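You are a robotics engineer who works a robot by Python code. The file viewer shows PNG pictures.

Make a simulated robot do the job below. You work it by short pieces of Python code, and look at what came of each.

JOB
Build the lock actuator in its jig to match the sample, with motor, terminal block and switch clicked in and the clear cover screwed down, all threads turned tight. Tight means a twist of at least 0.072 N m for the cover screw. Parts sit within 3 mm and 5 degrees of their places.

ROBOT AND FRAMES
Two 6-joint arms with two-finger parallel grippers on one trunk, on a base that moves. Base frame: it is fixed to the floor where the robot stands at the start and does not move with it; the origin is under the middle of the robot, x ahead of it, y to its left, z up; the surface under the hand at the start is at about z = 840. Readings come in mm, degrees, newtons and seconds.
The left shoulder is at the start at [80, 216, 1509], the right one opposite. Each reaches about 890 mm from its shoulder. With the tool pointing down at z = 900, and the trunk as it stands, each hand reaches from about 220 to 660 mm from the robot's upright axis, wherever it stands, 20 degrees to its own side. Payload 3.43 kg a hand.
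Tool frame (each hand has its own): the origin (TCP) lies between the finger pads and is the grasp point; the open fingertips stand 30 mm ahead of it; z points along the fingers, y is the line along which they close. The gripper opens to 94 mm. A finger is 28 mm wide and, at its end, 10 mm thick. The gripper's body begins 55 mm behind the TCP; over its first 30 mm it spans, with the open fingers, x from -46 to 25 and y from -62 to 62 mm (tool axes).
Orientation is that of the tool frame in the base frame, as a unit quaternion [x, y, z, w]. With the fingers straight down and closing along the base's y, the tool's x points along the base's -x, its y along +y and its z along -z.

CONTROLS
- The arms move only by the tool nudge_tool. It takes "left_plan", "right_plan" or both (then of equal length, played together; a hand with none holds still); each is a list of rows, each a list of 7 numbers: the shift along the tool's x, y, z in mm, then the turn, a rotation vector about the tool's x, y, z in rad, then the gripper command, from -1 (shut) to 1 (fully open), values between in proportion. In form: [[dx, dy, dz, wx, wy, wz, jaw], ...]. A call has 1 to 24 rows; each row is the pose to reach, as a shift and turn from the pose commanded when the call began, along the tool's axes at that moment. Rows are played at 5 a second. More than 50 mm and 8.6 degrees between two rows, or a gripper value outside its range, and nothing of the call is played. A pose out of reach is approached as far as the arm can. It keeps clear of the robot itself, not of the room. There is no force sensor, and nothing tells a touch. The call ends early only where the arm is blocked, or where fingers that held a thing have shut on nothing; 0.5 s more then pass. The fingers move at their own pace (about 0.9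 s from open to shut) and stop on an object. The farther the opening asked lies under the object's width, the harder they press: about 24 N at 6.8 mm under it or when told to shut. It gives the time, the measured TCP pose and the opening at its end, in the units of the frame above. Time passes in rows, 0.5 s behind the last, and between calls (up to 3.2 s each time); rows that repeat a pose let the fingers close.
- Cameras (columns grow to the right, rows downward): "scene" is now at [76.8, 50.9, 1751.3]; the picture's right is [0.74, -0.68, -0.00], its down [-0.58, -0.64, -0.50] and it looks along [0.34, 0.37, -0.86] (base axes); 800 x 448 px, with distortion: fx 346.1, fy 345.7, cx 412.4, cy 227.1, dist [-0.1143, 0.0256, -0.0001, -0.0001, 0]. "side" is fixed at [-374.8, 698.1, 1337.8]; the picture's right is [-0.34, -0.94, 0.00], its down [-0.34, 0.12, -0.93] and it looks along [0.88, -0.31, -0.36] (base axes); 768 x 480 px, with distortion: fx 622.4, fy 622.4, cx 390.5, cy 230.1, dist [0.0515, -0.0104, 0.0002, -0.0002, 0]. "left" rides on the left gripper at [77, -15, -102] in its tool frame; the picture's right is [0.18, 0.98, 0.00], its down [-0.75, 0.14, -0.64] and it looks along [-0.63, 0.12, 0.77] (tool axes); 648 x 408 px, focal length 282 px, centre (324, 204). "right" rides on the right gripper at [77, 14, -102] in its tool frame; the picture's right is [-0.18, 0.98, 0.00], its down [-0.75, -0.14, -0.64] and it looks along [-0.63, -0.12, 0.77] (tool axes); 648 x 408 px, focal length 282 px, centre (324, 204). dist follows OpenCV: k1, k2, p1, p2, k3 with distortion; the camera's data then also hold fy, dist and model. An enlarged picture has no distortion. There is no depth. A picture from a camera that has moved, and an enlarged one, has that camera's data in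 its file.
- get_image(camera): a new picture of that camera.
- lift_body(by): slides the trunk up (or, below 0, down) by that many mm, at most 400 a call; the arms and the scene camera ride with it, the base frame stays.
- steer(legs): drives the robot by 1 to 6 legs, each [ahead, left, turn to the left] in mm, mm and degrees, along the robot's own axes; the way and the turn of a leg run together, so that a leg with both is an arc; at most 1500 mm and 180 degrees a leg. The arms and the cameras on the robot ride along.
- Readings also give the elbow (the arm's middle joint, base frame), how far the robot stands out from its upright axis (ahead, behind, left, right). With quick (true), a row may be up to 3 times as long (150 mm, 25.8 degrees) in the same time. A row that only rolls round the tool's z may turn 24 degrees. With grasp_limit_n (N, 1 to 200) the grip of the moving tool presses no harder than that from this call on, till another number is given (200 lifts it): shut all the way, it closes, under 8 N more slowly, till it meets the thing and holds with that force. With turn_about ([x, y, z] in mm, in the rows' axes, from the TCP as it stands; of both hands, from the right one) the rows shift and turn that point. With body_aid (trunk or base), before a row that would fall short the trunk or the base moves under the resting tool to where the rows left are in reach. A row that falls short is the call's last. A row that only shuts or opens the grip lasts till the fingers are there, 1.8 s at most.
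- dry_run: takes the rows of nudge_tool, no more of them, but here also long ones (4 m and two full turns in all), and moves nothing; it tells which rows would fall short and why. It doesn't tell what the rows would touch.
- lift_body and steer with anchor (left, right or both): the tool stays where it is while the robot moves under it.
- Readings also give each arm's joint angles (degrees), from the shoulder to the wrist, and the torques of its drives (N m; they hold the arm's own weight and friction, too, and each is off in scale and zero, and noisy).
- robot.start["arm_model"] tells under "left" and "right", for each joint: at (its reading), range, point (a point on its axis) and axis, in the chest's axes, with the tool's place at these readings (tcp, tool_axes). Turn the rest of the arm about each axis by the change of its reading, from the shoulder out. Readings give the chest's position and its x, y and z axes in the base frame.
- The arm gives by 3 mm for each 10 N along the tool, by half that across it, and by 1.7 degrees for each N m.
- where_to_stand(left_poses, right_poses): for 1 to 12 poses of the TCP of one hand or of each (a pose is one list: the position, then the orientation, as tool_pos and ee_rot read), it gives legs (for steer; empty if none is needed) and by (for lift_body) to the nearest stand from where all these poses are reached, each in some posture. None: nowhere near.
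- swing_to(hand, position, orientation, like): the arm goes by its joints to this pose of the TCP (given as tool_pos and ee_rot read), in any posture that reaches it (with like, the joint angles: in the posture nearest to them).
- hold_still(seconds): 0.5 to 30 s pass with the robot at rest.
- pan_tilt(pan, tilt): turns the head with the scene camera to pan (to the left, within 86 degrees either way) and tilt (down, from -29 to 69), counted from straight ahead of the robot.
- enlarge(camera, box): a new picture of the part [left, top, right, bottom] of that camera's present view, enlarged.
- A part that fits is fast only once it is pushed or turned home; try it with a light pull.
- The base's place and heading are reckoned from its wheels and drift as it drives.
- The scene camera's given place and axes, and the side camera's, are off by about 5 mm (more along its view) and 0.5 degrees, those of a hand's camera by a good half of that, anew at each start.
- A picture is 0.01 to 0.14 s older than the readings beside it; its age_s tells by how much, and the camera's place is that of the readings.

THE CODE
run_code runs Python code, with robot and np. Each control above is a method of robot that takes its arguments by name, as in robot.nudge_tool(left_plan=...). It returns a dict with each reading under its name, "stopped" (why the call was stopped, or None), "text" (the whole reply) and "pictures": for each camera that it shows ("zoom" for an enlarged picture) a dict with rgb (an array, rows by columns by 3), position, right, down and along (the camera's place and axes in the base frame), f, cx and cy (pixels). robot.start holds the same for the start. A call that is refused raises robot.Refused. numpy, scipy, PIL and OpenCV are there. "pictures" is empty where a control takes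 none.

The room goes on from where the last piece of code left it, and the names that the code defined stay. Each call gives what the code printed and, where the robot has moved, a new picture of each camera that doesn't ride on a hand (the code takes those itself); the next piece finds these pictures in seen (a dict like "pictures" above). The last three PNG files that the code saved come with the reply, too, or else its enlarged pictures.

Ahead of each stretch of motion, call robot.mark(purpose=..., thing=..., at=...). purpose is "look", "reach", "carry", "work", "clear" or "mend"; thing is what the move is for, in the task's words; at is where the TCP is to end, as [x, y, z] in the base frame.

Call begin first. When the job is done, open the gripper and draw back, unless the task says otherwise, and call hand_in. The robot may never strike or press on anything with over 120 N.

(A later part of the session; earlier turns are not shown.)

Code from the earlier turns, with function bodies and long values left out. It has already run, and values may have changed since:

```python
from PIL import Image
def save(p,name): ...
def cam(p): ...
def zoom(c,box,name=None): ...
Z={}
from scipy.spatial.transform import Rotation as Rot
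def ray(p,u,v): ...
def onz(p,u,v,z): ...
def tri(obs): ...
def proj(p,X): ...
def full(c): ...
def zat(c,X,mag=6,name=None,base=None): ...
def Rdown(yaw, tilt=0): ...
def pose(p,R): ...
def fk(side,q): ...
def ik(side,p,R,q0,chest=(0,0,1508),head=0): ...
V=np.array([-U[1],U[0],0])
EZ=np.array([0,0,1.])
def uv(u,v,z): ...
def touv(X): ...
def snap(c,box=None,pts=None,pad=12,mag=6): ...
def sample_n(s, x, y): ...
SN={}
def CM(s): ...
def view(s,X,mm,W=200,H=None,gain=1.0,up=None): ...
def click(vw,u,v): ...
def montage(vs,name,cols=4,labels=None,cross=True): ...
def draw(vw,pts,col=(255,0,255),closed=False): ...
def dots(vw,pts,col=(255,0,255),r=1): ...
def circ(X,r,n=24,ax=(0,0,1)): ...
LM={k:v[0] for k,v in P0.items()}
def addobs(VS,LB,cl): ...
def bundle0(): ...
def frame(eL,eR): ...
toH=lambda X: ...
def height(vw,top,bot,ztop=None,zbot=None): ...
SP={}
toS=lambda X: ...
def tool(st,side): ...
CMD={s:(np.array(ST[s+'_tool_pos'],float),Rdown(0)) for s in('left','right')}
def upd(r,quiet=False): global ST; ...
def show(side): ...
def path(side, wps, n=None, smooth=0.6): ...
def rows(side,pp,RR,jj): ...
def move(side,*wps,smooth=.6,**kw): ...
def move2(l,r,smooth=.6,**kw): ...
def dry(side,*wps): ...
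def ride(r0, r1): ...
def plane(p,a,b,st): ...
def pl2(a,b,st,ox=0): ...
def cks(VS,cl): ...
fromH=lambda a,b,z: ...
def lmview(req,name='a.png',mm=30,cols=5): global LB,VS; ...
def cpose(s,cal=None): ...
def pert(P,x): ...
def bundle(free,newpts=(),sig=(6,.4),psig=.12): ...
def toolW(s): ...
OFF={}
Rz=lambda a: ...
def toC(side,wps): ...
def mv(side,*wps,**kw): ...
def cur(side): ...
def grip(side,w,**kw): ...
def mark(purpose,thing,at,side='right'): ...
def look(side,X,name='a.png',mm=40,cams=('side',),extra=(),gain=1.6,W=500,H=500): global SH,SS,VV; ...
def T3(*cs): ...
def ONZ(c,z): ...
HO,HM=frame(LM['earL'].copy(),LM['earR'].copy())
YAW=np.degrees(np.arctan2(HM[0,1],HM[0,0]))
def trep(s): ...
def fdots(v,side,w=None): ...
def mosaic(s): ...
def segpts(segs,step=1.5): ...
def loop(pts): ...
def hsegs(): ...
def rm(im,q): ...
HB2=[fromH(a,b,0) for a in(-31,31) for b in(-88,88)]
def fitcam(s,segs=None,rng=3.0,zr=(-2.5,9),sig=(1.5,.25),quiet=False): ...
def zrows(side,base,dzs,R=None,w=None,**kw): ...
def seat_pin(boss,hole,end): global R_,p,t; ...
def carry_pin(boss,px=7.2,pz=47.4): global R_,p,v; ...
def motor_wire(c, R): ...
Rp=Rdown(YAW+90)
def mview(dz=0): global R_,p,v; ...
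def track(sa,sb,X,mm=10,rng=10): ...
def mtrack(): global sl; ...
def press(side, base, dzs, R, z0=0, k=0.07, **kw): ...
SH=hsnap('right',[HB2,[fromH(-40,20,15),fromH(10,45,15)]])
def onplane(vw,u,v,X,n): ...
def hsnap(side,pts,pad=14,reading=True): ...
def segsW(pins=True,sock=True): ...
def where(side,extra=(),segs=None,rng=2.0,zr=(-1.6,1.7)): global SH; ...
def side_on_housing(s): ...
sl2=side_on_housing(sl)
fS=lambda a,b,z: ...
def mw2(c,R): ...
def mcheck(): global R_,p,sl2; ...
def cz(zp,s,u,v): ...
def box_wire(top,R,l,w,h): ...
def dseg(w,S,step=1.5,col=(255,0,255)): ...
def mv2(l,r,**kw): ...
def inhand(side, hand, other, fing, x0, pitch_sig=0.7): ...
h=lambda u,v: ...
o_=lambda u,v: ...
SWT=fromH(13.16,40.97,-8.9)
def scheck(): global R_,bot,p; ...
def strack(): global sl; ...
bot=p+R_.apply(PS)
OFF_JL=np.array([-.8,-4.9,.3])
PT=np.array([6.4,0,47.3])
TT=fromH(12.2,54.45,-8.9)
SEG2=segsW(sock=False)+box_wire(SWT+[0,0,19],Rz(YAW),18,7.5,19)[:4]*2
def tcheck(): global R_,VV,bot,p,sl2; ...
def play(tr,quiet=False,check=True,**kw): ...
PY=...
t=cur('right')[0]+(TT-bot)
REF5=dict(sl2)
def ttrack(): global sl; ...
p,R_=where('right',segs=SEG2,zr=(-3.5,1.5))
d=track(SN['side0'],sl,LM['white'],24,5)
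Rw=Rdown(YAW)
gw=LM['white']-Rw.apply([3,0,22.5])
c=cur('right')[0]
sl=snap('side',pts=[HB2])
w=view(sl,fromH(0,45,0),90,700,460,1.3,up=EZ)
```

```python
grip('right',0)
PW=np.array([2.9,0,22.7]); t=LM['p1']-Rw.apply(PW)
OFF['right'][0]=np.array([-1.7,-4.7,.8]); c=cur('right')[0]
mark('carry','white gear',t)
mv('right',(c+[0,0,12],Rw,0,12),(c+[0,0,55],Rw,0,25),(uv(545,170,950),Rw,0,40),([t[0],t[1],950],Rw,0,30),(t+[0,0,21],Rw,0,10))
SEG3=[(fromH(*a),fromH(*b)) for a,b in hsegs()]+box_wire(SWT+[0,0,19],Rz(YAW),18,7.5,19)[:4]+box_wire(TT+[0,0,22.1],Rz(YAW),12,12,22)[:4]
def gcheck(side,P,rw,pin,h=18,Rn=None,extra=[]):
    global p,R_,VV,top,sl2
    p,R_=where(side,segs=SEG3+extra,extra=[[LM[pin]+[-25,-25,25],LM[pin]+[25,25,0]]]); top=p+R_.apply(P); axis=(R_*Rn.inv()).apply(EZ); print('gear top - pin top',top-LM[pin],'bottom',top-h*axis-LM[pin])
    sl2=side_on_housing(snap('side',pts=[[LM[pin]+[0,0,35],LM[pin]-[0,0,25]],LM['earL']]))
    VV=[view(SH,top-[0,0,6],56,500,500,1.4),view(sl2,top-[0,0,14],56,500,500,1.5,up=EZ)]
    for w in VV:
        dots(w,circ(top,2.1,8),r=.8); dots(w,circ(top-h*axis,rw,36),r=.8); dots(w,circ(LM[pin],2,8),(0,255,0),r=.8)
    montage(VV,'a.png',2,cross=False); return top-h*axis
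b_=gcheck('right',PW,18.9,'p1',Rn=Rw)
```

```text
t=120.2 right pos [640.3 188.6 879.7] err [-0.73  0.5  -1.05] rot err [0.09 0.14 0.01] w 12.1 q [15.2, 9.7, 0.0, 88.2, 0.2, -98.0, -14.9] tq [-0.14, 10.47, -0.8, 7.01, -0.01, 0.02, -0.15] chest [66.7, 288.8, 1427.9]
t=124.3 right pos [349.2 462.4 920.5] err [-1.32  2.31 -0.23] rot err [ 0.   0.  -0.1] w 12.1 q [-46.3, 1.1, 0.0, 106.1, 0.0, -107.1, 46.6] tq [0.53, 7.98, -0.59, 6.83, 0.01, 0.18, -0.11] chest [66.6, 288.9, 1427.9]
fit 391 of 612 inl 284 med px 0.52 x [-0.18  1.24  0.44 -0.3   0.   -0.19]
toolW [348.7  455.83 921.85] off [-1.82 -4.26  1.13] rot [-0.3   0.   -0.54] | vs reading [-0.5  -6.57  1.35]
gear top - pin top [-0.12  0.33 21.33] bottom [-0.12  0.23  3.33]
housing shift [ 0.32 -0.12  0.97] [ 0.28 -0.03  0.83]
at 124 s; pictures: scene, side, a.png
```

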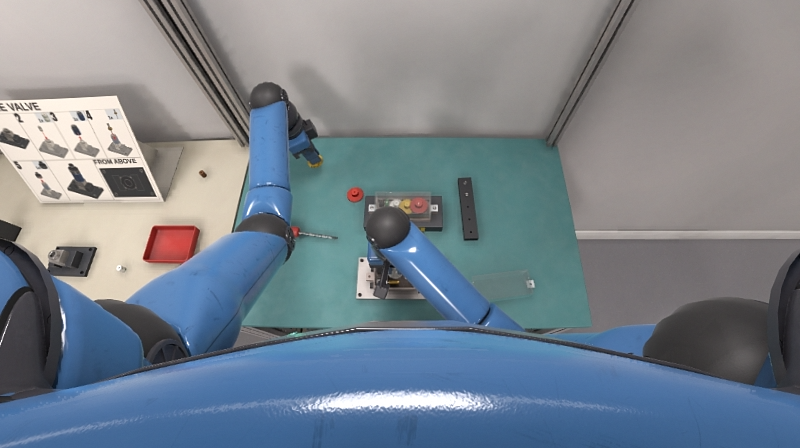

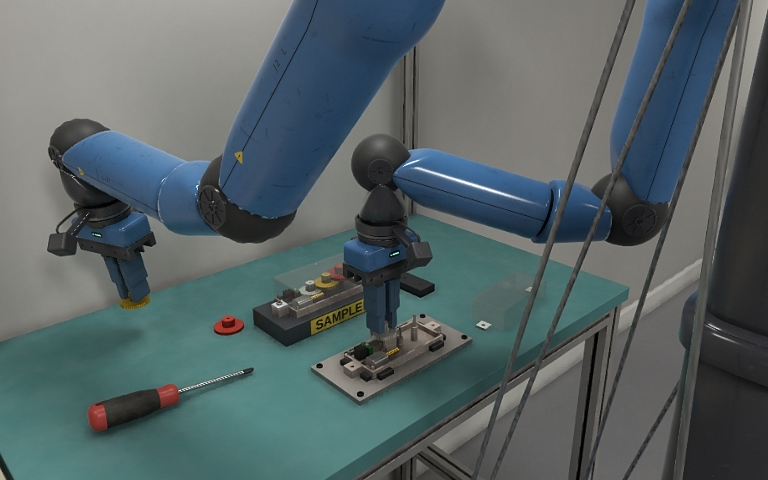

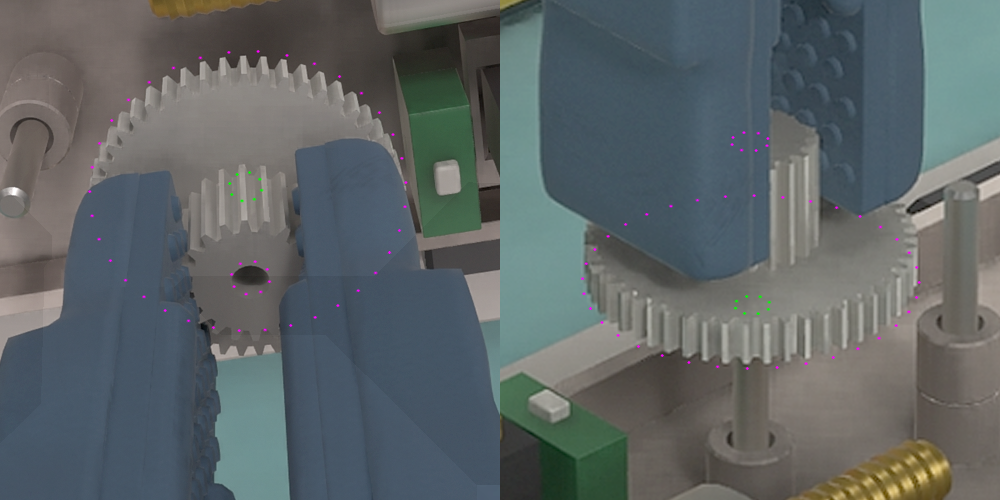

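```python
PW=np.array([2.9,0,22.0]); OFF['right'][0]=p-CMD['right'][0]
t=cur('right')[0]-(b_+[0,0,18.7]-LM['p1'])
mark('work','white gear',t)
zrows('right',t,[20,18,16,13,10,7,4.5,2,0,-1.2],R=Rw)
b_=gcheck('right',PW,18.9,'p1',Rn=Rw)
```

```text
t=126.5 right pos [347.8 460.5 898.7] err [-2.84  0.64  1.21] rot err [ 0.   0.  -0.1] w 12.1 q [-46.2, 0.5, 0.0, 102.7, 0.0, -103.2, 46.5] tq [-0.15, 7.46, -0.53, 5.68, 0.01, 0.37, -0.12] chest [66.4, 288.7, 1427.9]
fit 359 of 612 inl 295 med px 0.43 x [-0.35 -0.11  0.8  -0.01 -0.15 -0.13]
toolW [348.78 455.3  899.62] off [-1.86 -4.56  2.12] rot [-0.01 -0.15 -0.48] | vs reading [ 0.98 -5.2   0.92]
gear top - pin top [ 0.02 -0.09 -0.22] bottom [  0.06  -0.09 -18.22]
housing shift [ 0.33 -0.13  0.96] [ 0.26 -0.04  0.83]
at 127 s; pictures: scene, side, a.png
```

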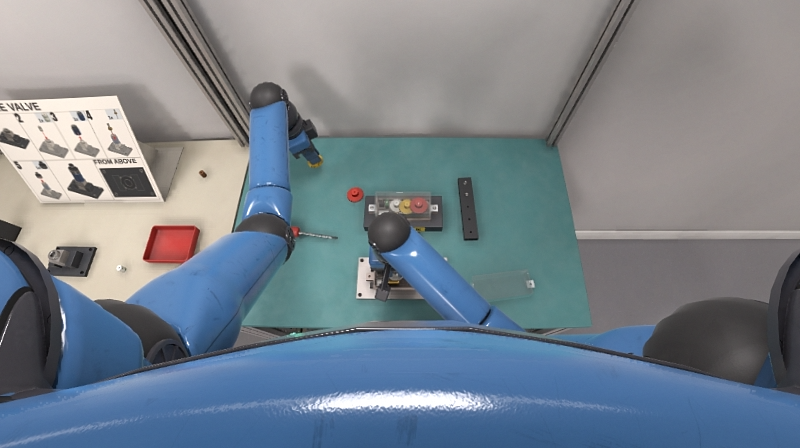

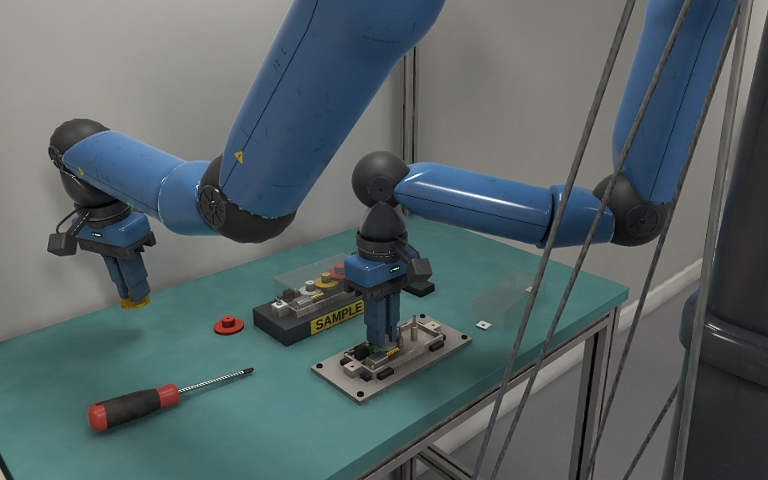

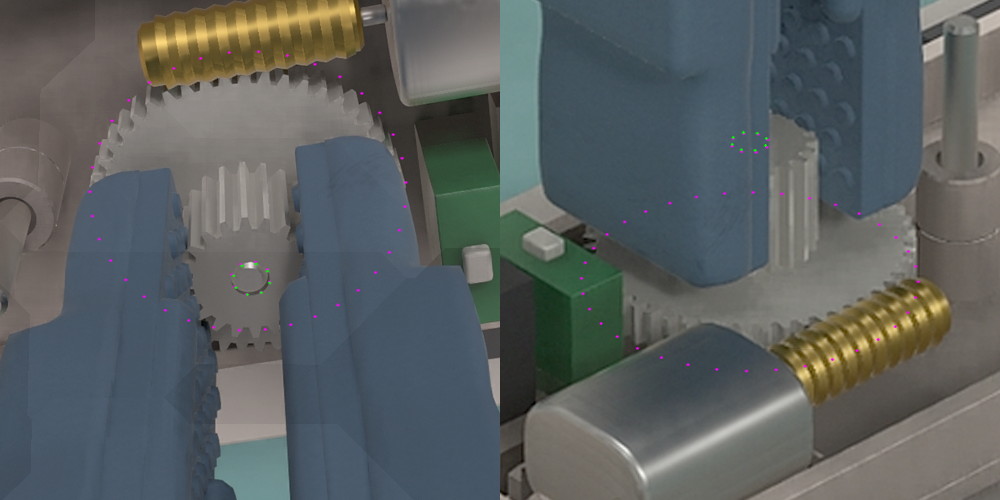

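```python
mark('clear','white gear',t+[0,0,45]); grip('right',18,quiet=True)
cL=T3(cz(Z['s_cover'],SN['side0'],224,390),cz(Z['c_all'],SN['scene0'],322,338)); cR=T3(cz(Z['s_cover'],SN['side0'],517,179),cz(Z['c_all'],SN['scene0'],449,375)); print(cL,cR,np.linalg.norm(cL-cR))
cyaw=np.degrees(np.arctan2(*(cL-cR)[1::-1])); CC=(cL+cR)/2; print(cyaw)
Rc=Rdown(cyaw); gc=np.r_[CC[:2],841+34.7-18]-Rc.apply([-20,0,30])
Ry2=Rdown(YAW-90,-10); ty=LM['p2']-Ry2.apply(PY); OFF['left'][0]=OFF_JL.copy(); c=cur('right')[0]
mark('carry','yellow gear',ty,'left')
mv2([(uv(700,470,945),Rdown(-55,-10),0,25),(uv(570,380,950),Ry2,0,35),([ty[0],ty[1],950],Ry2,0,30),(ty+[0,0,21],Ry2,0,10)],[(c+[0,0,12],Rw,18,12),(c+[0,0,42],Rw,24,20),(gc+[0,0,50],Rc,80,35)])
b_=gcheck('left',PY,20.8,'p2',Rn=Ry2,extra=loop(circ(LM['p1'],2.1,16))*2)
```

```text
[377.95 279.12 844.29] [457.16 142.86 844.02] 157.6169547399241
120.17249179895983
t=131.4 left pos [349.3 434.6 927.4] err [-0.9   0.   -1.82] rot err [ 0.14  0.03 -0.13] w 12.1 q [-34.1, -9.9, 0.0, 118.2, 8.4, -102.7, -54.1] tq [0.94, 6.38, 0.7, 7.89, 0.13, -0.03, -0.04] chest [66.6, 288.7, 1427.8]
t=131.4 right pos [428.6 197.9 935.6] err [-0.82 -0.06 -0.97] rot err [-0.   -0.    0.04] w 79.1 q [3.4, -21.7, 0.0, 129.7, 0.0, -108.0, -99.8] tq [0.17, 0.85, -0.88, 6.4, 0.07, 0.14, -0.1] chest [66.6, 288.7, 1427.8]
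fit 331 of 644 inl 197 med px 0.67 x [ 0.45  0.09  0.66  0.15  0.09 -0.4 ]
toolW [349.15 429.65 929.89] off [-1.05 -4.94  0.67] rot [ 0.15  0.09 -0.55] | vs reading [-0.15 -4.95  2.49]
gear top - pin top [-0.31  0.01 21.36] bottom [-0.34  0.06  3.36]
housing shift [ 0.3  -0.12  0.96] [ 0.27 -0.07  0.82]
at 131 s; pictures: scene, side, a.png
```

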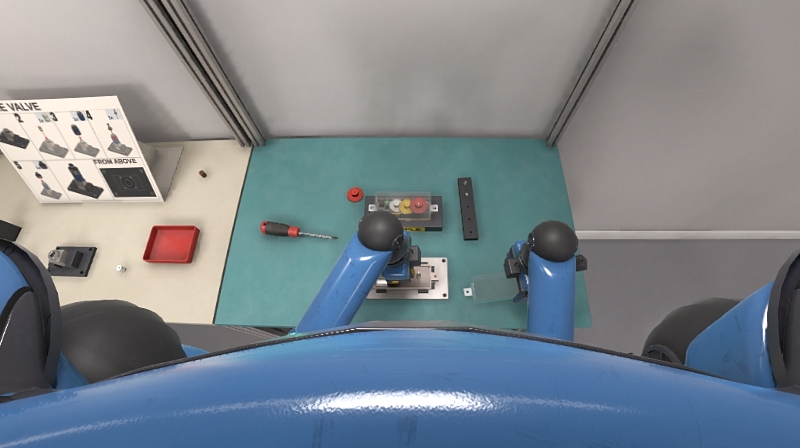

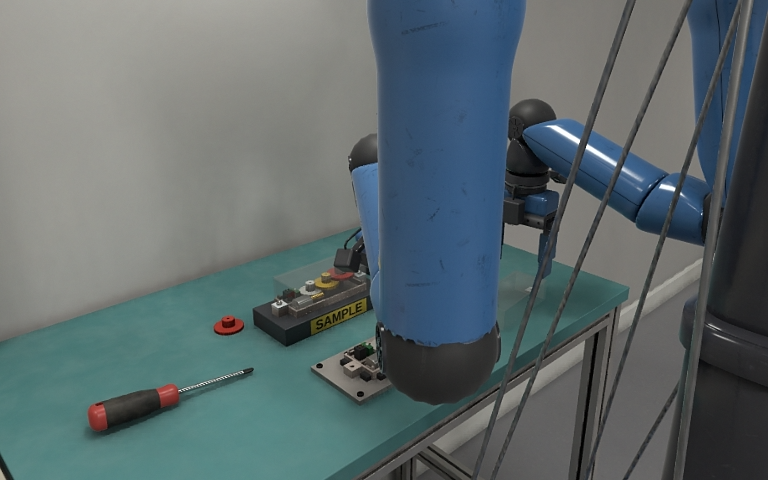

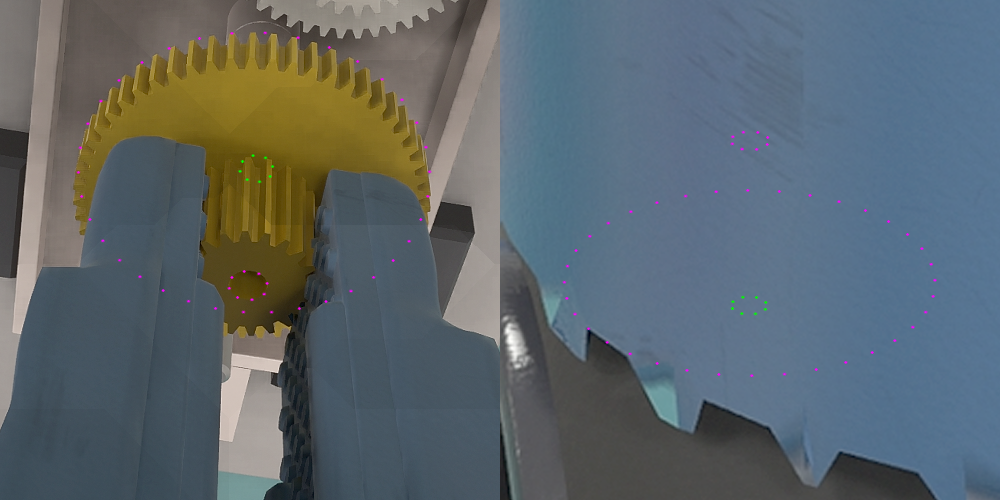

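```python
W_=[view(SH,X,26,250,250,1.4) for X in(LM['p1'],SWT+[0,0,19],TT+[0,0,22],LM['earL'])]
for w in W_: dseg(w,SEG3+loop(circ(LM['p1'],2.1,8)),1.5,(255,0,255))
montage(W_,'a.png',4,cross=False)
```

```text
at 131 s; pictures: a.png
```

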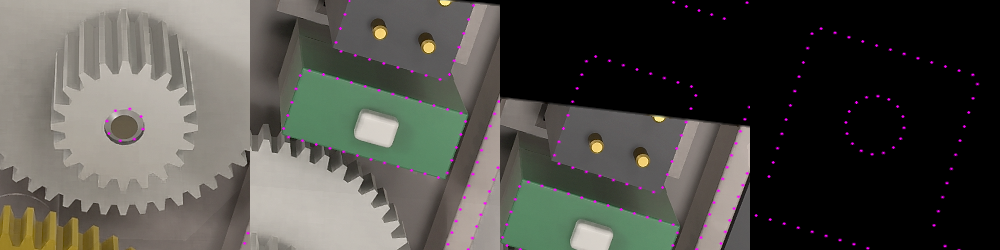

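```python
OFF['left'][0]=p-CMD['left'][0]
ty=cur('left')[0]-(b_+[0,0,18]-LM['p2'])
mark('work','yellow gear',ty,'left')
zrows('left',ty,[19.5,18,16,13,10.5,8,5,2,0,-1.2],R=Ry2)
b_=gcheck('left',PY,20.8,'p2',Rn=Ry2,extra=loop(circ(LM['p1'],2.1,16))*2); save(VV[0],'a.png')
```

```text
t=133.5 left pos [350.3 434.4 907.5] err [-0.24 -0.14  0.84] rot err [-0.02 -0.   -0.14] w 12.1 q [-34.0, -10.3, 0.0, 114.8, 8.4, -98.8, -54.8] tq [0.95, 5.07, 0.89, 5.44, -0.08, 0.3, -0.11] chest [66.3, 288.6, 1427.9]
fit 335 of 644 inl 189 med px 0.88 x [ 1.42  0.57  0.09  0.05  0.17 -0.44]
toolW [350.04 429.86 908.87] off [-0.5  -4.68  2.21] rot [ 0.05  0.17 -0.59] | vs reading [-0.26 -4.54  1.37]
gear top - pin top [0.55 0.18 0.34] bottom [  0.5    0.19 -17.66]
housing shift [ 0.29 -0.11  0.96] [ 0.24 -0.06  0.8 ]
at 134 s; pictures: scene, side, a.png
```

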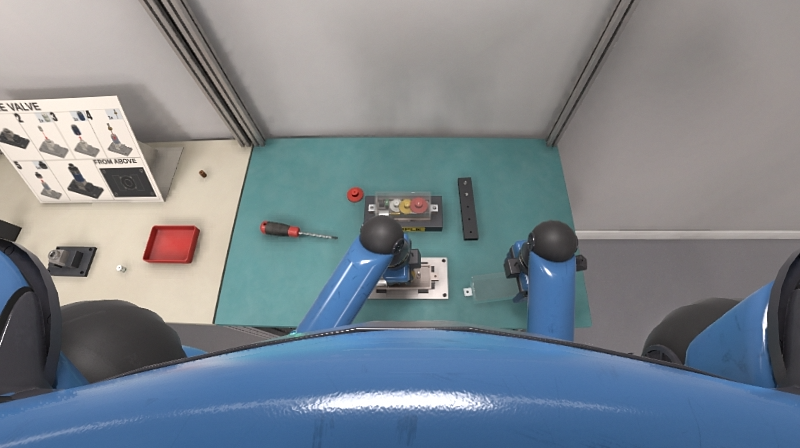

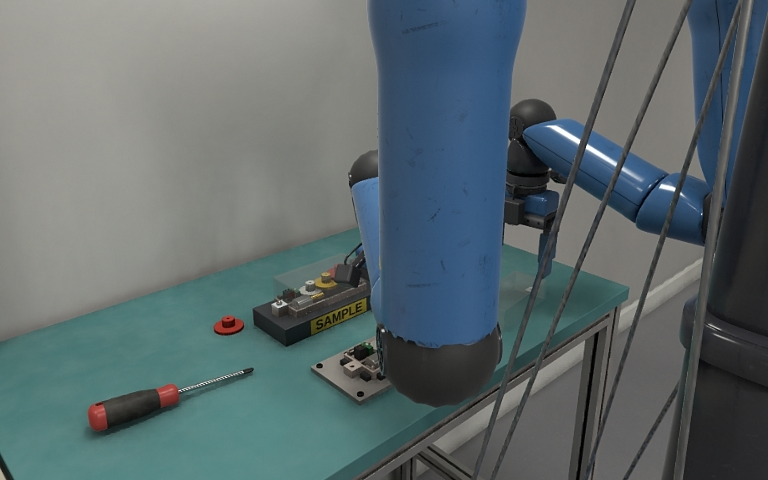

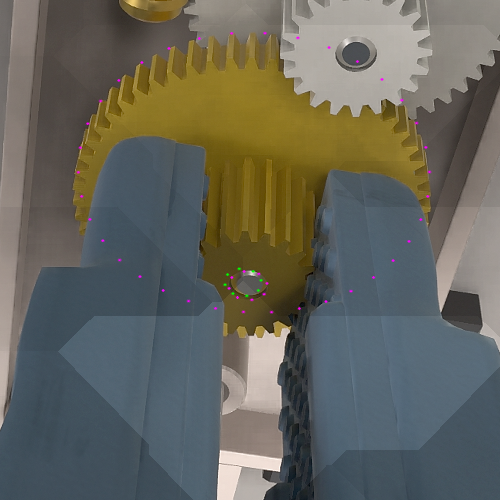

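```python
mark('clear','yellow gear',ty+[0,0,40],'left'); grip('left',22,quiet=True)
sl=snap('side',pts=[LM['red']]); d=track(SN['side0'],sl,LM['red'],24,5); print('red',d); assert abs(d[0])<.5 and d[2]>.8
Rr=Rdown(YAW-90); gr=LM['red']-Rr.apply([0,0,22.5]); OFF['left'][0]=np.array([-.1,-4.6,1.2]); c=cur('left')[0]
mark('reach','red gear',gr,'left')
mv('left',(c+[0,0,14],Ry2,22,12),(c+[0,0,32],Ry2,26,20),(uv(590,400,935),Rr,32,40),(gr+[0,0,45],Rr,32,35),(gr,Rr,32,15))
look('left',LM['red'],None,mm=66,H=450)
for w in VV: dots(w,circ(LM['red'],2.1,8),(0,255,255)); fdots(w,'left')
montage(VV,'a.png',2,cross=False)
sl=snap('side',pts=[HB2,LM['p3']]); w=view(sl,fromH(0,10,8),130,800,500,1.3,up=EZ); dots(w,np.vstack([circ(LM[n],2.1,8) for n in('p1','p2','p3')])); save(w,'b.png')
```

```text
red [-0.   -0.01  0.93]
t=137.7 left pos [504.3 657.  878.7] err [-2.98  1.47 -0.63] rot err [ 0.06  0.1  -0.04] w 30.0 q [-7.0, 19.3, 0.0, 74.6, 0.0, -94.0, -83.6] tq [0.69, 14.8, 0.69, 7.59, -0.01, -0.03, -0.03] chest [66.7, 288.8, 1427.8]
at 138 s; pictures: scene, side, a.png, b.png
```

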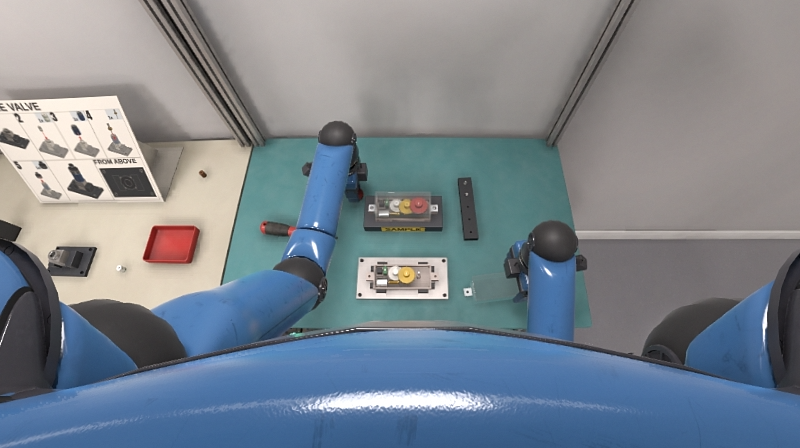

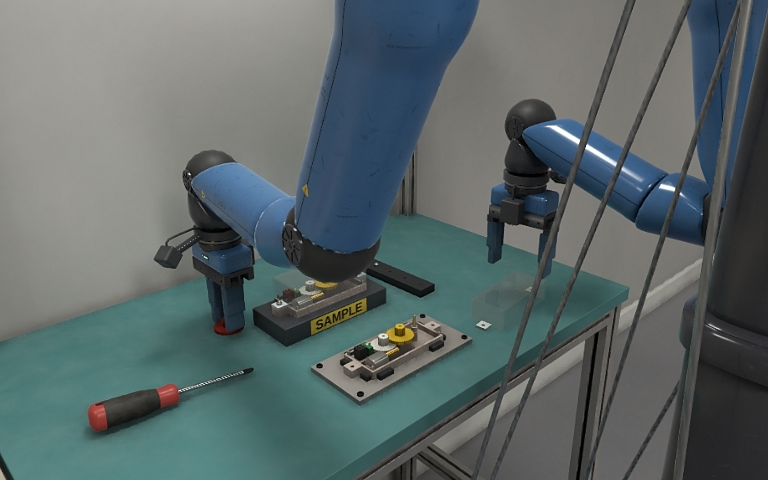

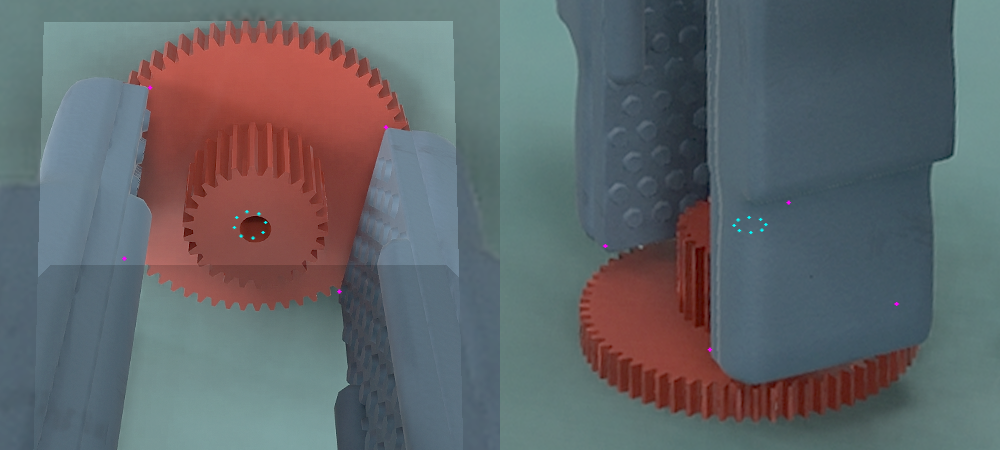

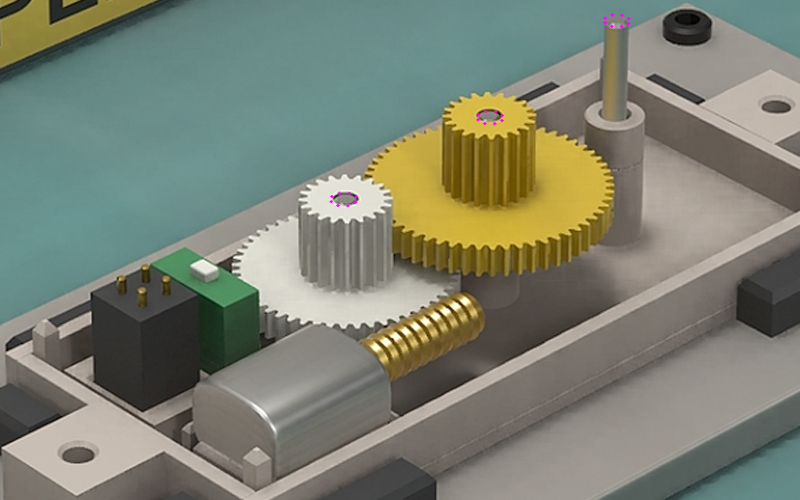

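```python
grip('left',0)
look('left',LM['red'],None,mm=56,H=500)
for w in VV: dots(w,circ(LM['red'],2.1,8),(0,255,255),r=.8); dots(w,circ(LM['red']-[0,0,17],22.7,36),(0,255,255),r=.8); fdots(w,'left')
montage(VV,'b.png',2,cross=False); VR=VV
PR=np.array([-.4,0,22.4]); tr_=LM['p3']-[0,0,1]-Rr.apply(PR)
OFF['left'][0]=np.array([-.9,-4.8,.8]); c=cur('left')[0]
mark('carry','red gear',tr_,'left')
mv('left',(c+[0,0,12],Rr,0,12),(c+[0,0,48]+5*V,Rr,0,25),(uv(575,400,945),Rr,0,40),([tr_[0],tr_[1],950],Rr,0,35),(tr_+[0,0,20],Rr,0,10))
EX=loop(circ(LM['p1']+[0,0,.3],2.15,16))*2+loop(circ(LM['p2']+[0,0,.3],2.15,16))*2
b_=gcheck('left',PR,22.7,'p3',17,Rn=Rr,extra=EX)
W_=[view(SH,X,26,250,250,1.4) for X in(LM['p1'],LM['p2'],fromH(28,-10,0),LM['earR'])]
for w in W_: dseg(w,SEG3+loop(circ(LM['p1'],2.1,8))+loop(circ(LM['p2'],2.1,8)),1.5,(255,0,255))
im=np.hstack([VV[0]['rgb'],np.vstack([np.hstack([W_[0]['rgb'],W_[1]['rgb']]),np.hstack([W_[2]['rgb'],W_[3]['rgb']])])]); Image.fromarray(im).save('a.png')
```

```text
t=138.5 left pos [504.5 657.  879.1] err [-2.78  1.47 -0.23] rot err [ 0.06  0.1  -0.04] w 16.2 q [-7.0, 19.4, 0.0, 74.7, 0.0, -94.0, -83.6] tq [1.02, 15.19, 0.91, 7.37, -0.02, -0.09, -0.07] chest [66.6, 288.7, 1427.8]
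t=141.9 left pos [361.9 407.1 932. ] err [-0.82  1.04 -1.23] rot err [ 0.06  0.1  -0.04] w 16.2 q [-43.6, -3.0, 0.0, 112.9, 0.1, -109.9, -47.0] tq [0.51, 8.16, 0.7, 7.45, -0.02, 0.0, 0.03] chest [66.5, 288.8, 1427.9]
fit 290 of 676 inl 197 med px 0.81 x [-0.47  0.73  1.05  0.08 -0.26 -0.5 ]
toolW [361.24 401.75 935.2 ] off [-1.48 -4.3   1.96] rot [ 0.08 -0.26 -0.65] | vs reading [-0.66 -5.35  3.2 ]
gear top - pin top [-0.48  0.53 20.16] bottom [-0.4   0.55  3.16]
housing shift [ 0.29 -0.13  0.96] [ 0.25 -0.02  0.83]
at 142 s; pictures: scene, side, b.png, a.png
```

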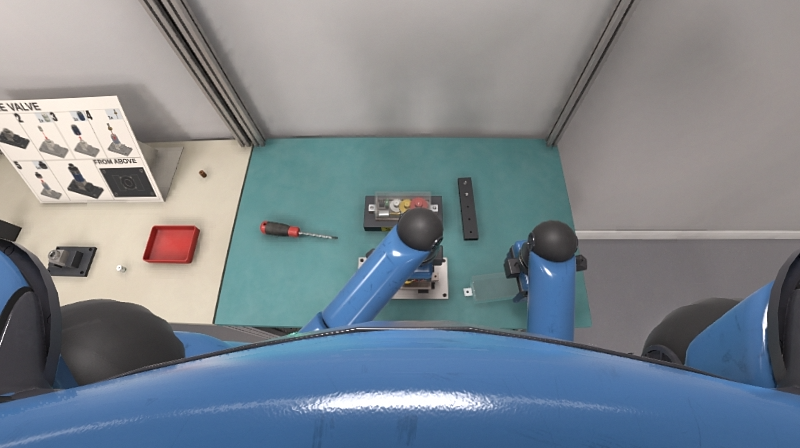

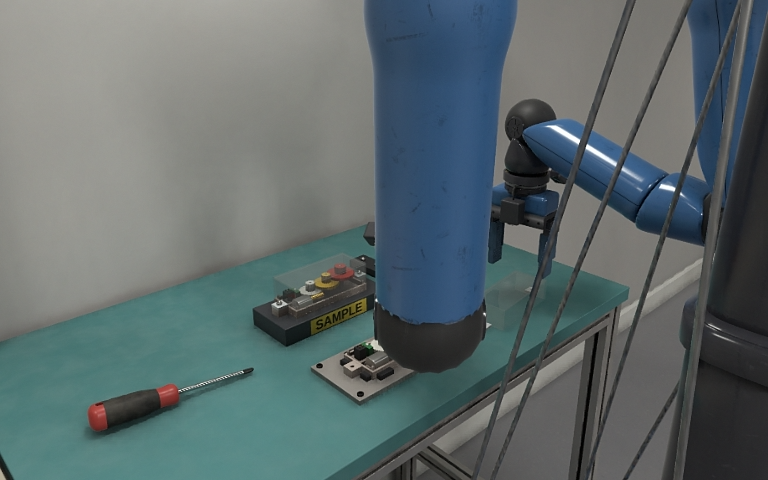

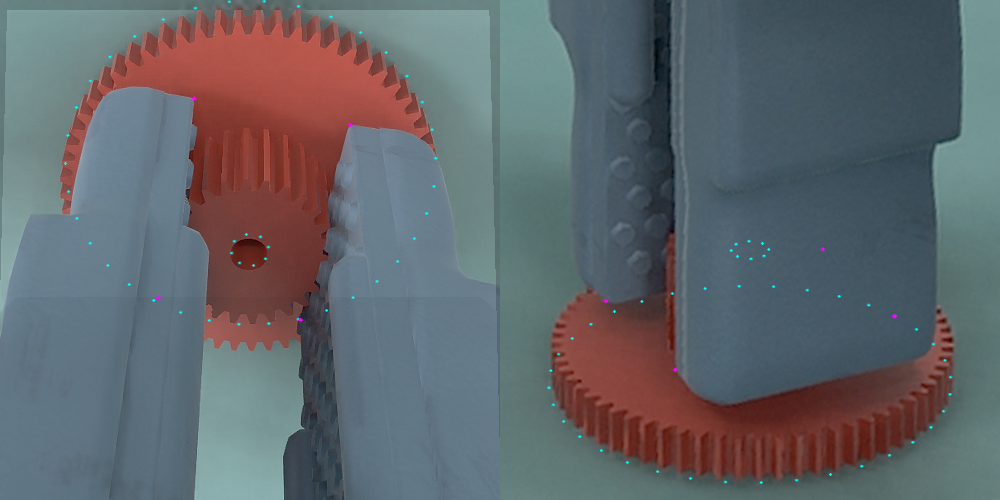

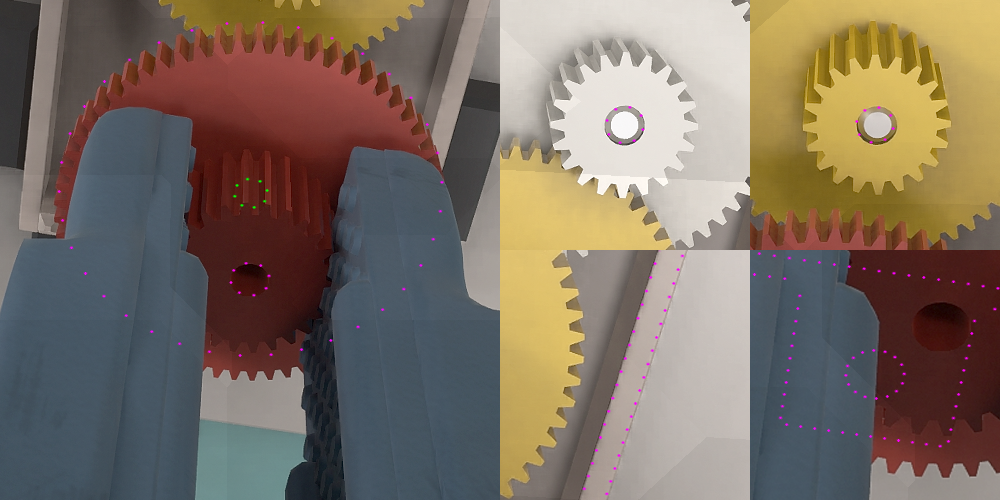

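```python
OFF['left'][0]=p-CMD['left'][0]
tr_=cur('left')[0]-(b_+[0,0,18]-LM['p3'])
mark('work','red gear',tr_,'left')
zrows('left',tr_,[20,18.5,17,14,11,8,5,2,0,-1],R=Rr)
b_=gcheck('left',PR,22.7,'p3',17,Rn=Rr,extra=EX); save(VV[0],'a.png')
```

```text
t=143.9 left pos [362.7 405.5 913. ] err [-0.42 -0.01  1.93] rot err [ 0.06  0.1  -0.04] w 16.2 q [-43.6, -3.5, 0.0, 109.7, 0.0, -106.1, -46.9] tq [0.88, 7.45, 0.74, 5.2, -0.01, 0.16, -0.08] chest [65.2, 288.4, 1428.6]
fit 265 of 676 inl 173 med px 0.75 x [ 0.83 -0.75  2.66  0.57  0.12 -0.47]
toolW [361.73 401.1  914.94] off [-1.39 -4.41  3.88] rot [ 0.57  0.12 -0.62] | vs reading [-0.97 -4.4   1.94]
gear top - pin top [-0.14  0.06 -0.09] bottom [ -0.17   0.23 -17.09]
housing shift [ 0.29 -0.11  0.96] [ 0.24 -0.02  0.81]
at 144 s; pictures: scene, side, a.png
```

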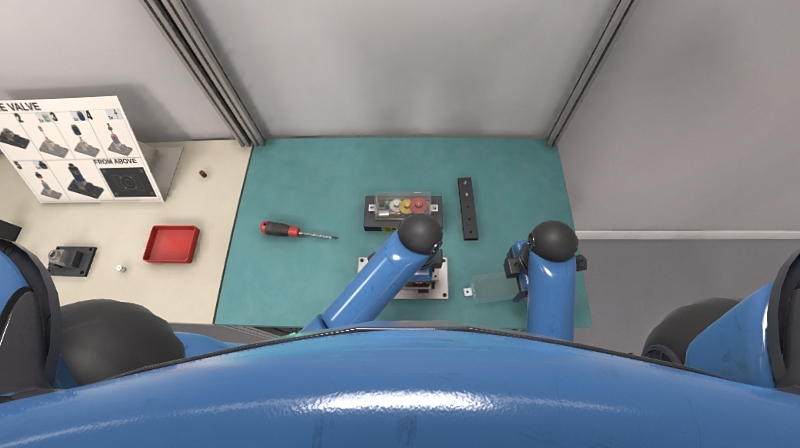

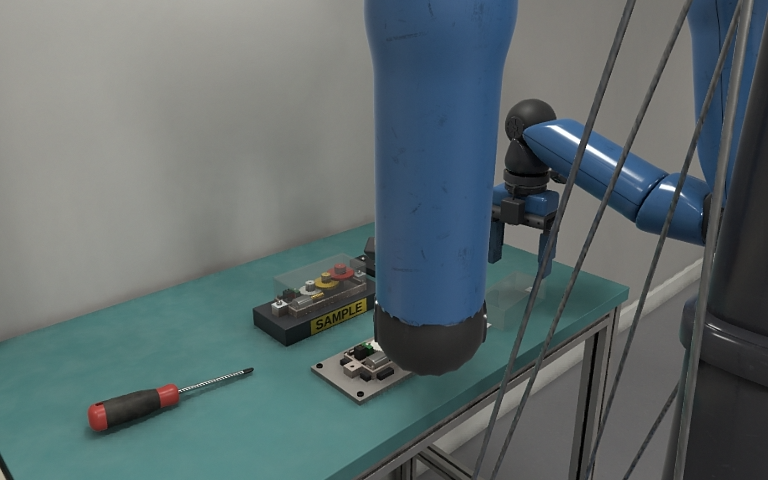

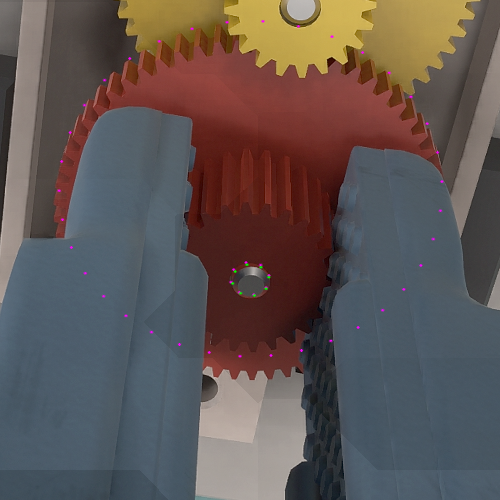

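```python
mark('clear','red gear',uv(720,520,950),'left'); grip('left',28,quiet=True); c=cur('left')[0]
mv('left',(c+[0,0,14],Rr,28,12),(c+[0,0,30],Rr,32,20),(uv(575,400,945),Rr,40,40),(uv(730,520,950),Rdown(-77),48,40))
sl=snap('side',pts=[HB2,LM['p3'],[cL+[-30,0,40],cR+[30,0,0],cL+[-30,-30,-5],cR+[30,30,40]]]); sl2=side_on_housing(sl); SN['side_open']=sl
w=view(sl2,fromH(0,0,10),170,1000,560,1.3,up=EZ); dots(w,np.vstack([circ(fromH(*(toS(SP[n])-[.2,.2,0])),2.1,8) for n in('Sw','Sy','Sr')]),(0,255,255)); save(w,'a.png')
SH=hsnap('right',[[cL+[-35,-15,35],cL+[35,15,0],cR+[35,15,35],cR+[-35,-15,0]]])
def cover_wire(c,R): # c: centre of the rim
    S=box_wire(c+R.apply([0,0,34.7]),R,138,60,34.7)
    for k in(1,-1): S+=box_wire(c+R.apply([78*k,0,4]),R,18,18,4)[:4]+loop(circ(c+R.apply([79*k,0,4]),3.1,12))
    return S
CB=np.r_[CC[:2],840.5]
W_=[view(SH,CB+[0,0,10],210,450,600,1.3),view(sl,CB+[0,0,15],170,550,600,1.5,up=EZ)]
for w in W_: dseg(w,cover_wire(CB,Rz(cyaw)),6)
Image.fromarray(np.hstack([w['rgb'] for w in W_])).save('b.png')
```

```text
t=148.0 left pos [460.6 776.5 948.2] err [-0.3   2.63  0.16] rot err [-0.32 -0.04  0.09] w 47.2 q [8.3, 21.4, 0.0, 83.9, 0.2, -105.4, -109.1] tq [0.77, 15.43, 0.68, 7.18, -0.07, -0.04, -0.03] chest [66.3, 288.7, 1428.4]
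housing shift [ 0.37 -0.14  0.96] [ 0.38 -0.02  0.85]
at 148 s; pictures: scene, side, a.png, b.png
```

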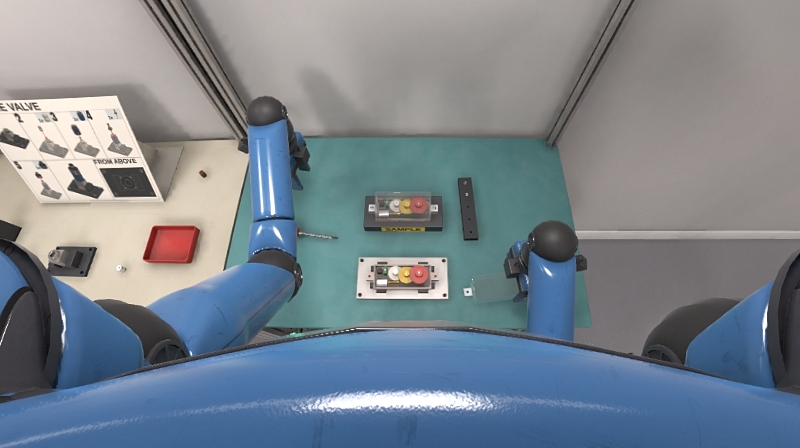

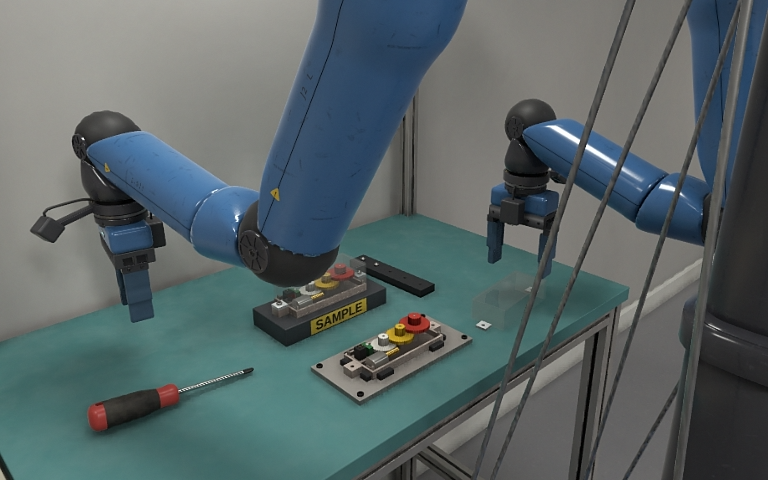

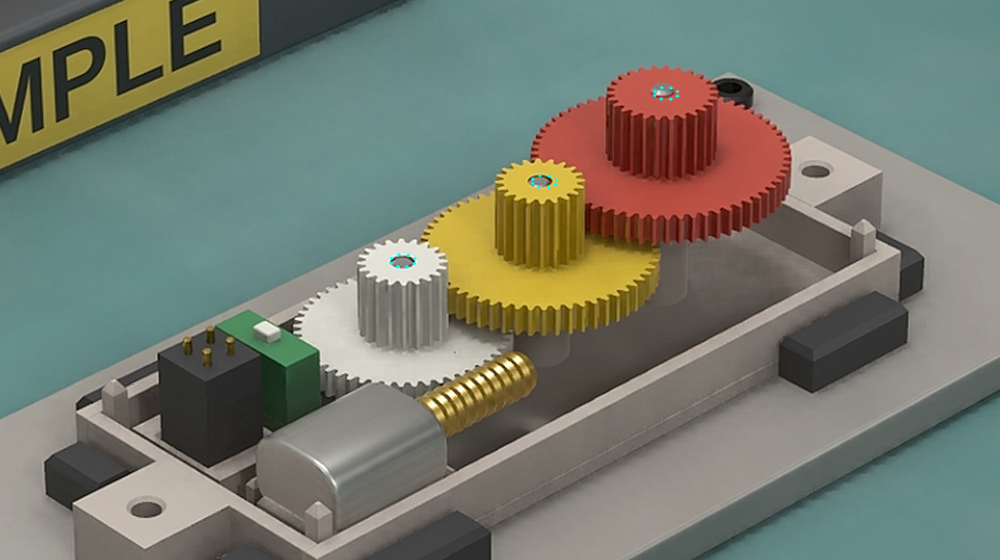

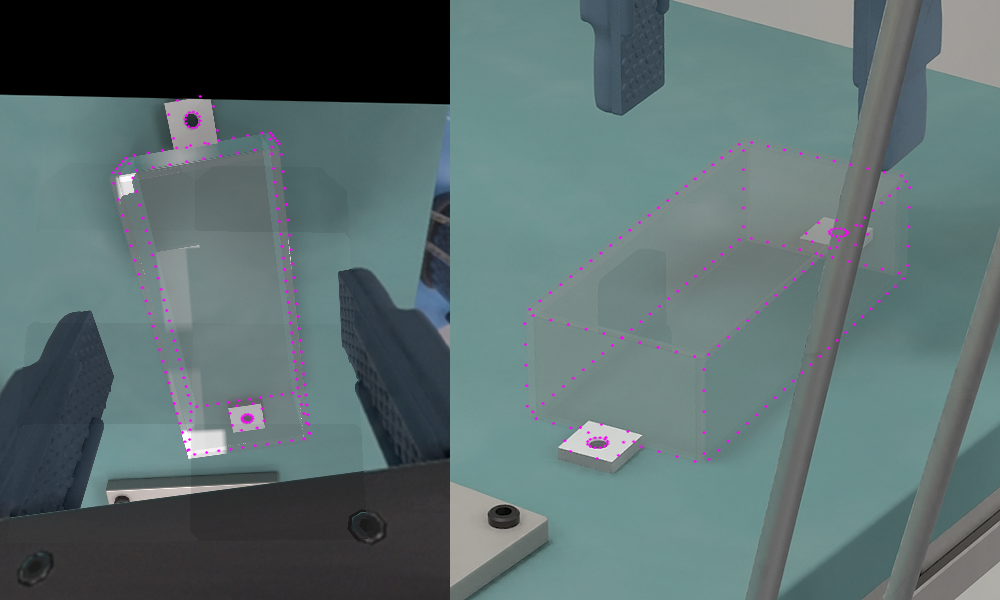

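```python
mark('reach','clear cover',gc)
mv('right',(gc,Rc,78,18)); grip('right',0)
PC=Rc.inv().apply(CB-gc); print(PC)
t=HO-Rp.apply(PC); c=cur('right')[0]
mark('carry','clear cover',t)
mv('right',(c+[0,0,12],Rc,0,12),(c+[0,0,66],Rc,0,25),([t[0],t[1],t[2]+45],Rp,0,35),(t+[0,0,37],Rp,0,10),smooth=.45)
def ccheck():
    global p,R_,VV,sl2,cb
    SH_=hsnap('right',[[fromH(a,b,z) for a in(-35,35) for b in(-90,90) for z in(0,40)]])
    sl2=side_on_housing(snap('side',pts=[[fromH(a,b,z) for a in(-35,35) for b in(-90,90) for z in(0,45)]]))
    p,R_=fitcam(SH_,[(fromH(*a),fromH(*b)) for a,b in hsegs()]+EX+loop(circ(LM['p3'],1.45,16))*2,2,(-1.6,1.7)); cb=p+R_.apply(PC); print('cover rim centre',toH(cb))
    Rcv=R_*Rot.from_quat([0,1,0,0])
    VV=[view(SH_,cb+Rcv.apply([k*79,0,4]),36,333,333,1.3) for k in(1,-1)]+[view(SH_,LM['p3'],36,333,333,1.3)]+[view(sl2,cb+Rcv.apply([k*79,0,4]),36,333,333,1.3,up=EZ) for k in(1,-1)]+[view(sl2,cb+Rcv.apply([66,27,0]),36,333,333,1.3,up=EZ)]
    for w in VV: dseg(w,cover_wire(cb,Rcv),3); dseg(w,[(fromH(*a),fromH(*b)) for a,b in hsegs()]+loop(circ(LM['p3'],1.45,8)),3,(0,200,0))
    montage(VV,'a.png',3,cross=False)
ccheck()
```

```text
t=149.3 right pos [428.  198.6 885. ] err [-1.42  0.64 -1.57] rot err [0.06 0.1  0.04] w 79.1 q [3.6, -22.7, 0.0, 121.3, 0.0, -98.7, -100.0] tq [-0.44, 0.61, -0.69, 7.11, -0.04, 0.14, -0.1] chest [66.4, 288.6, 1428.4]
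t=150.5 right pos [428.1 198.8 885.5] err [-1.32  0.84 -1.07] rot err [-0.04  0.16  0.04] w 59.5 q [3.6, -22.6, 0.0, 121.3, 0.0, -98.8, -100.0] tq [0.23, 1.22, -0.9, 7.0, 0.08, 0.11, -0.16] chest [66.3, 288.7, 1428.4]
[-20.   -0.   47.2]
t=153.5 right pos [352.8 422.2 943.9] err [-3.21 -0.47  0.06] rot err [0.03 0.25 0.07] w 59.5 q [-43.1, -3.2, 0.0, 115.1, 0.2, -112.0, -46.6] tq [0.21, 6.63, -0.44, 7.34, -0.05, 0.17, -0.18] chest [66.5, 288.5, 1428.4]
housing shift [ 0.32 -0.1   0.97] [0.35 0.03 0.86]
fit 544 of 642 inl 330 med px 0.73 x [-2.49 -1.41  0.19  0.21 -0.26 -0.14]
toolW [352.36 417.42 945.35] off [-3.65 -5.25  1.5 ] rot [ 0.21 -0.26 -0.49] | vs reading [-0.44 -4.78  1.45]
cover rim centre [-1.76 -0.11 37.41]
at 153 s; pictures: scene, side, a.png
```

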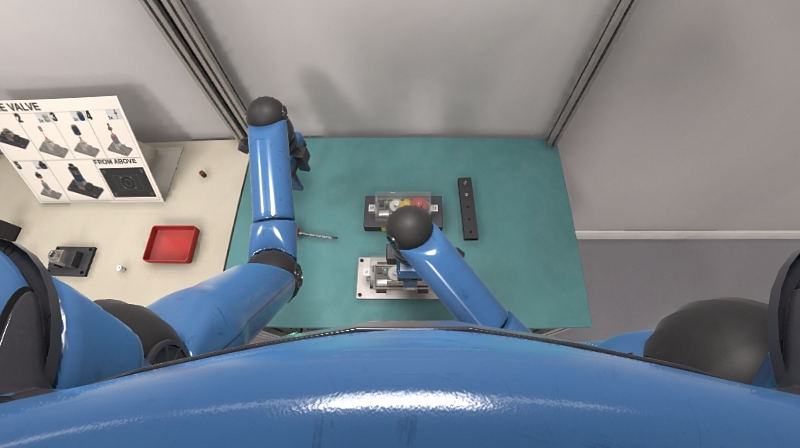

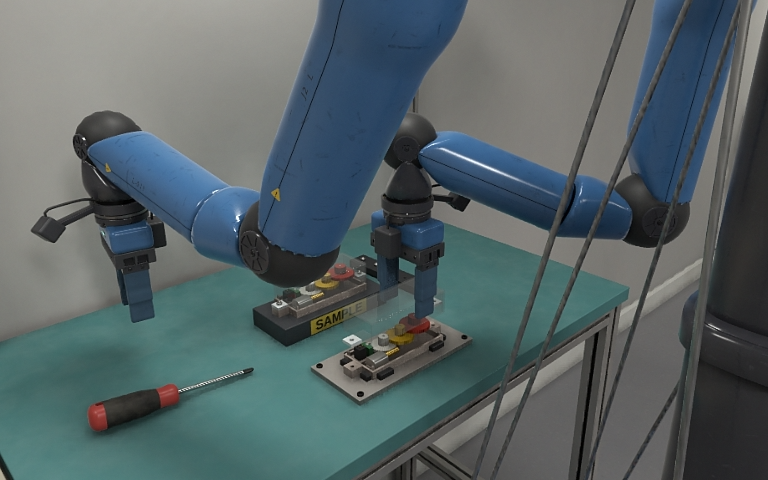

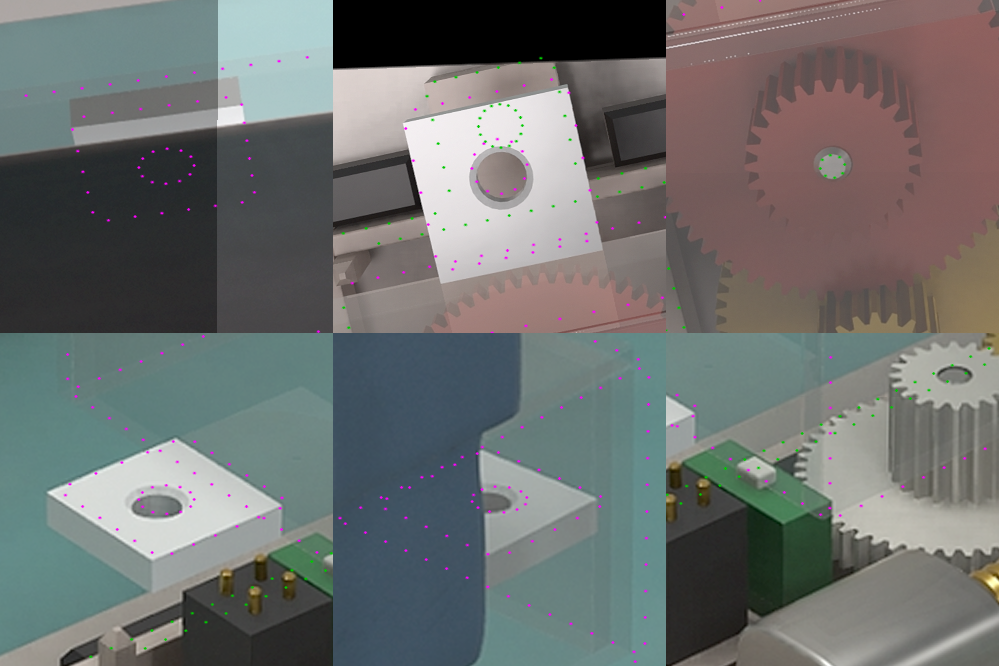

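```python
def ck(i,u,v): return click(VV[i],u-VV[i]['off'][0],v-VV[i]['off'][1])
def cover_pose(hR,sR,sL):
    eR_=T3(ck(1,*hR),ck(4,*sR)); r1=T3.res; zs=np.arange(eR_[2]-3,eR_[2]+3,.02); c_=[ONZ(ck(3,*sL),z) for z in zs]
    eL_=c_[np.argmin([abs(np.linalg.norm(x-eR_)-158.12) for x in c_])]; print('ears',toH(eR_),toH(eL_),r1,'if level',toH(ONZ(ck(3,*sL),eR_[2]))); return eR_,eL_
eR_,eL_=cover_pose((501.5,178),(493.5,499),(157,502))
m=(eR_+eL_)/2-[0,0,4]; PC=R_.inv().apply(m-p); print(PC)
dy=np.degrees(np.arctan2(*(eL_-eR_)[1::-1]))-(YAW+90); print('yaw error',dy)
OFF['right'][0]=p-CMD['right'][0]; Rp2=Rdown(YAW+90-dy); t=HO-Rp2.apply(PC)
mark('carry','clear cover',t)
mv('right',(t+[0,0,32],Rp2,0,5),(t+[0,0,8.5],Rp2,0,7),smooth=.2); ccheck()
```

```text
ears [ -2.02 -77.98  41.83] [-1.53 80.15 41.67] 0.08796462895739418 if level [-1.73 80.32 41.83]
[-21.2    0.02  46.86]
yaw error -0.17982680650436578
t=155.1 right pos [356.7 424.  915.2] err [-1.69  1.4   0.57] rot err [-0.1   0.06 -0.11] w 59.5 q [-42.6, -4.0, 0.0, 110.5, 0.2, -106.7, -47.2] tq [0.17, 7.33, -0.76, 6.85, 0.1, 0.2, -0.17] chest [66.4, 288.7, 1428.3]
housing shift [-3.19 -2.01  0.39] [0.35 0.02 0.86]
fit 539 of 642 inl 323 med px 1.05 x [ 0.24 -0.33 -0.32  0.24 -0.28 -0.23]
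toolW [355.79 417.53 916.03] off [-2.6  -5.07  1.4 ] rot [ 0.24 -0.28 -0.58] | vs reading [-0.91 -6.47  0.83]
cover rim centre [ 1.41 -0.16  8.44]
at 155 s; pictures: scene, side, a.png
```

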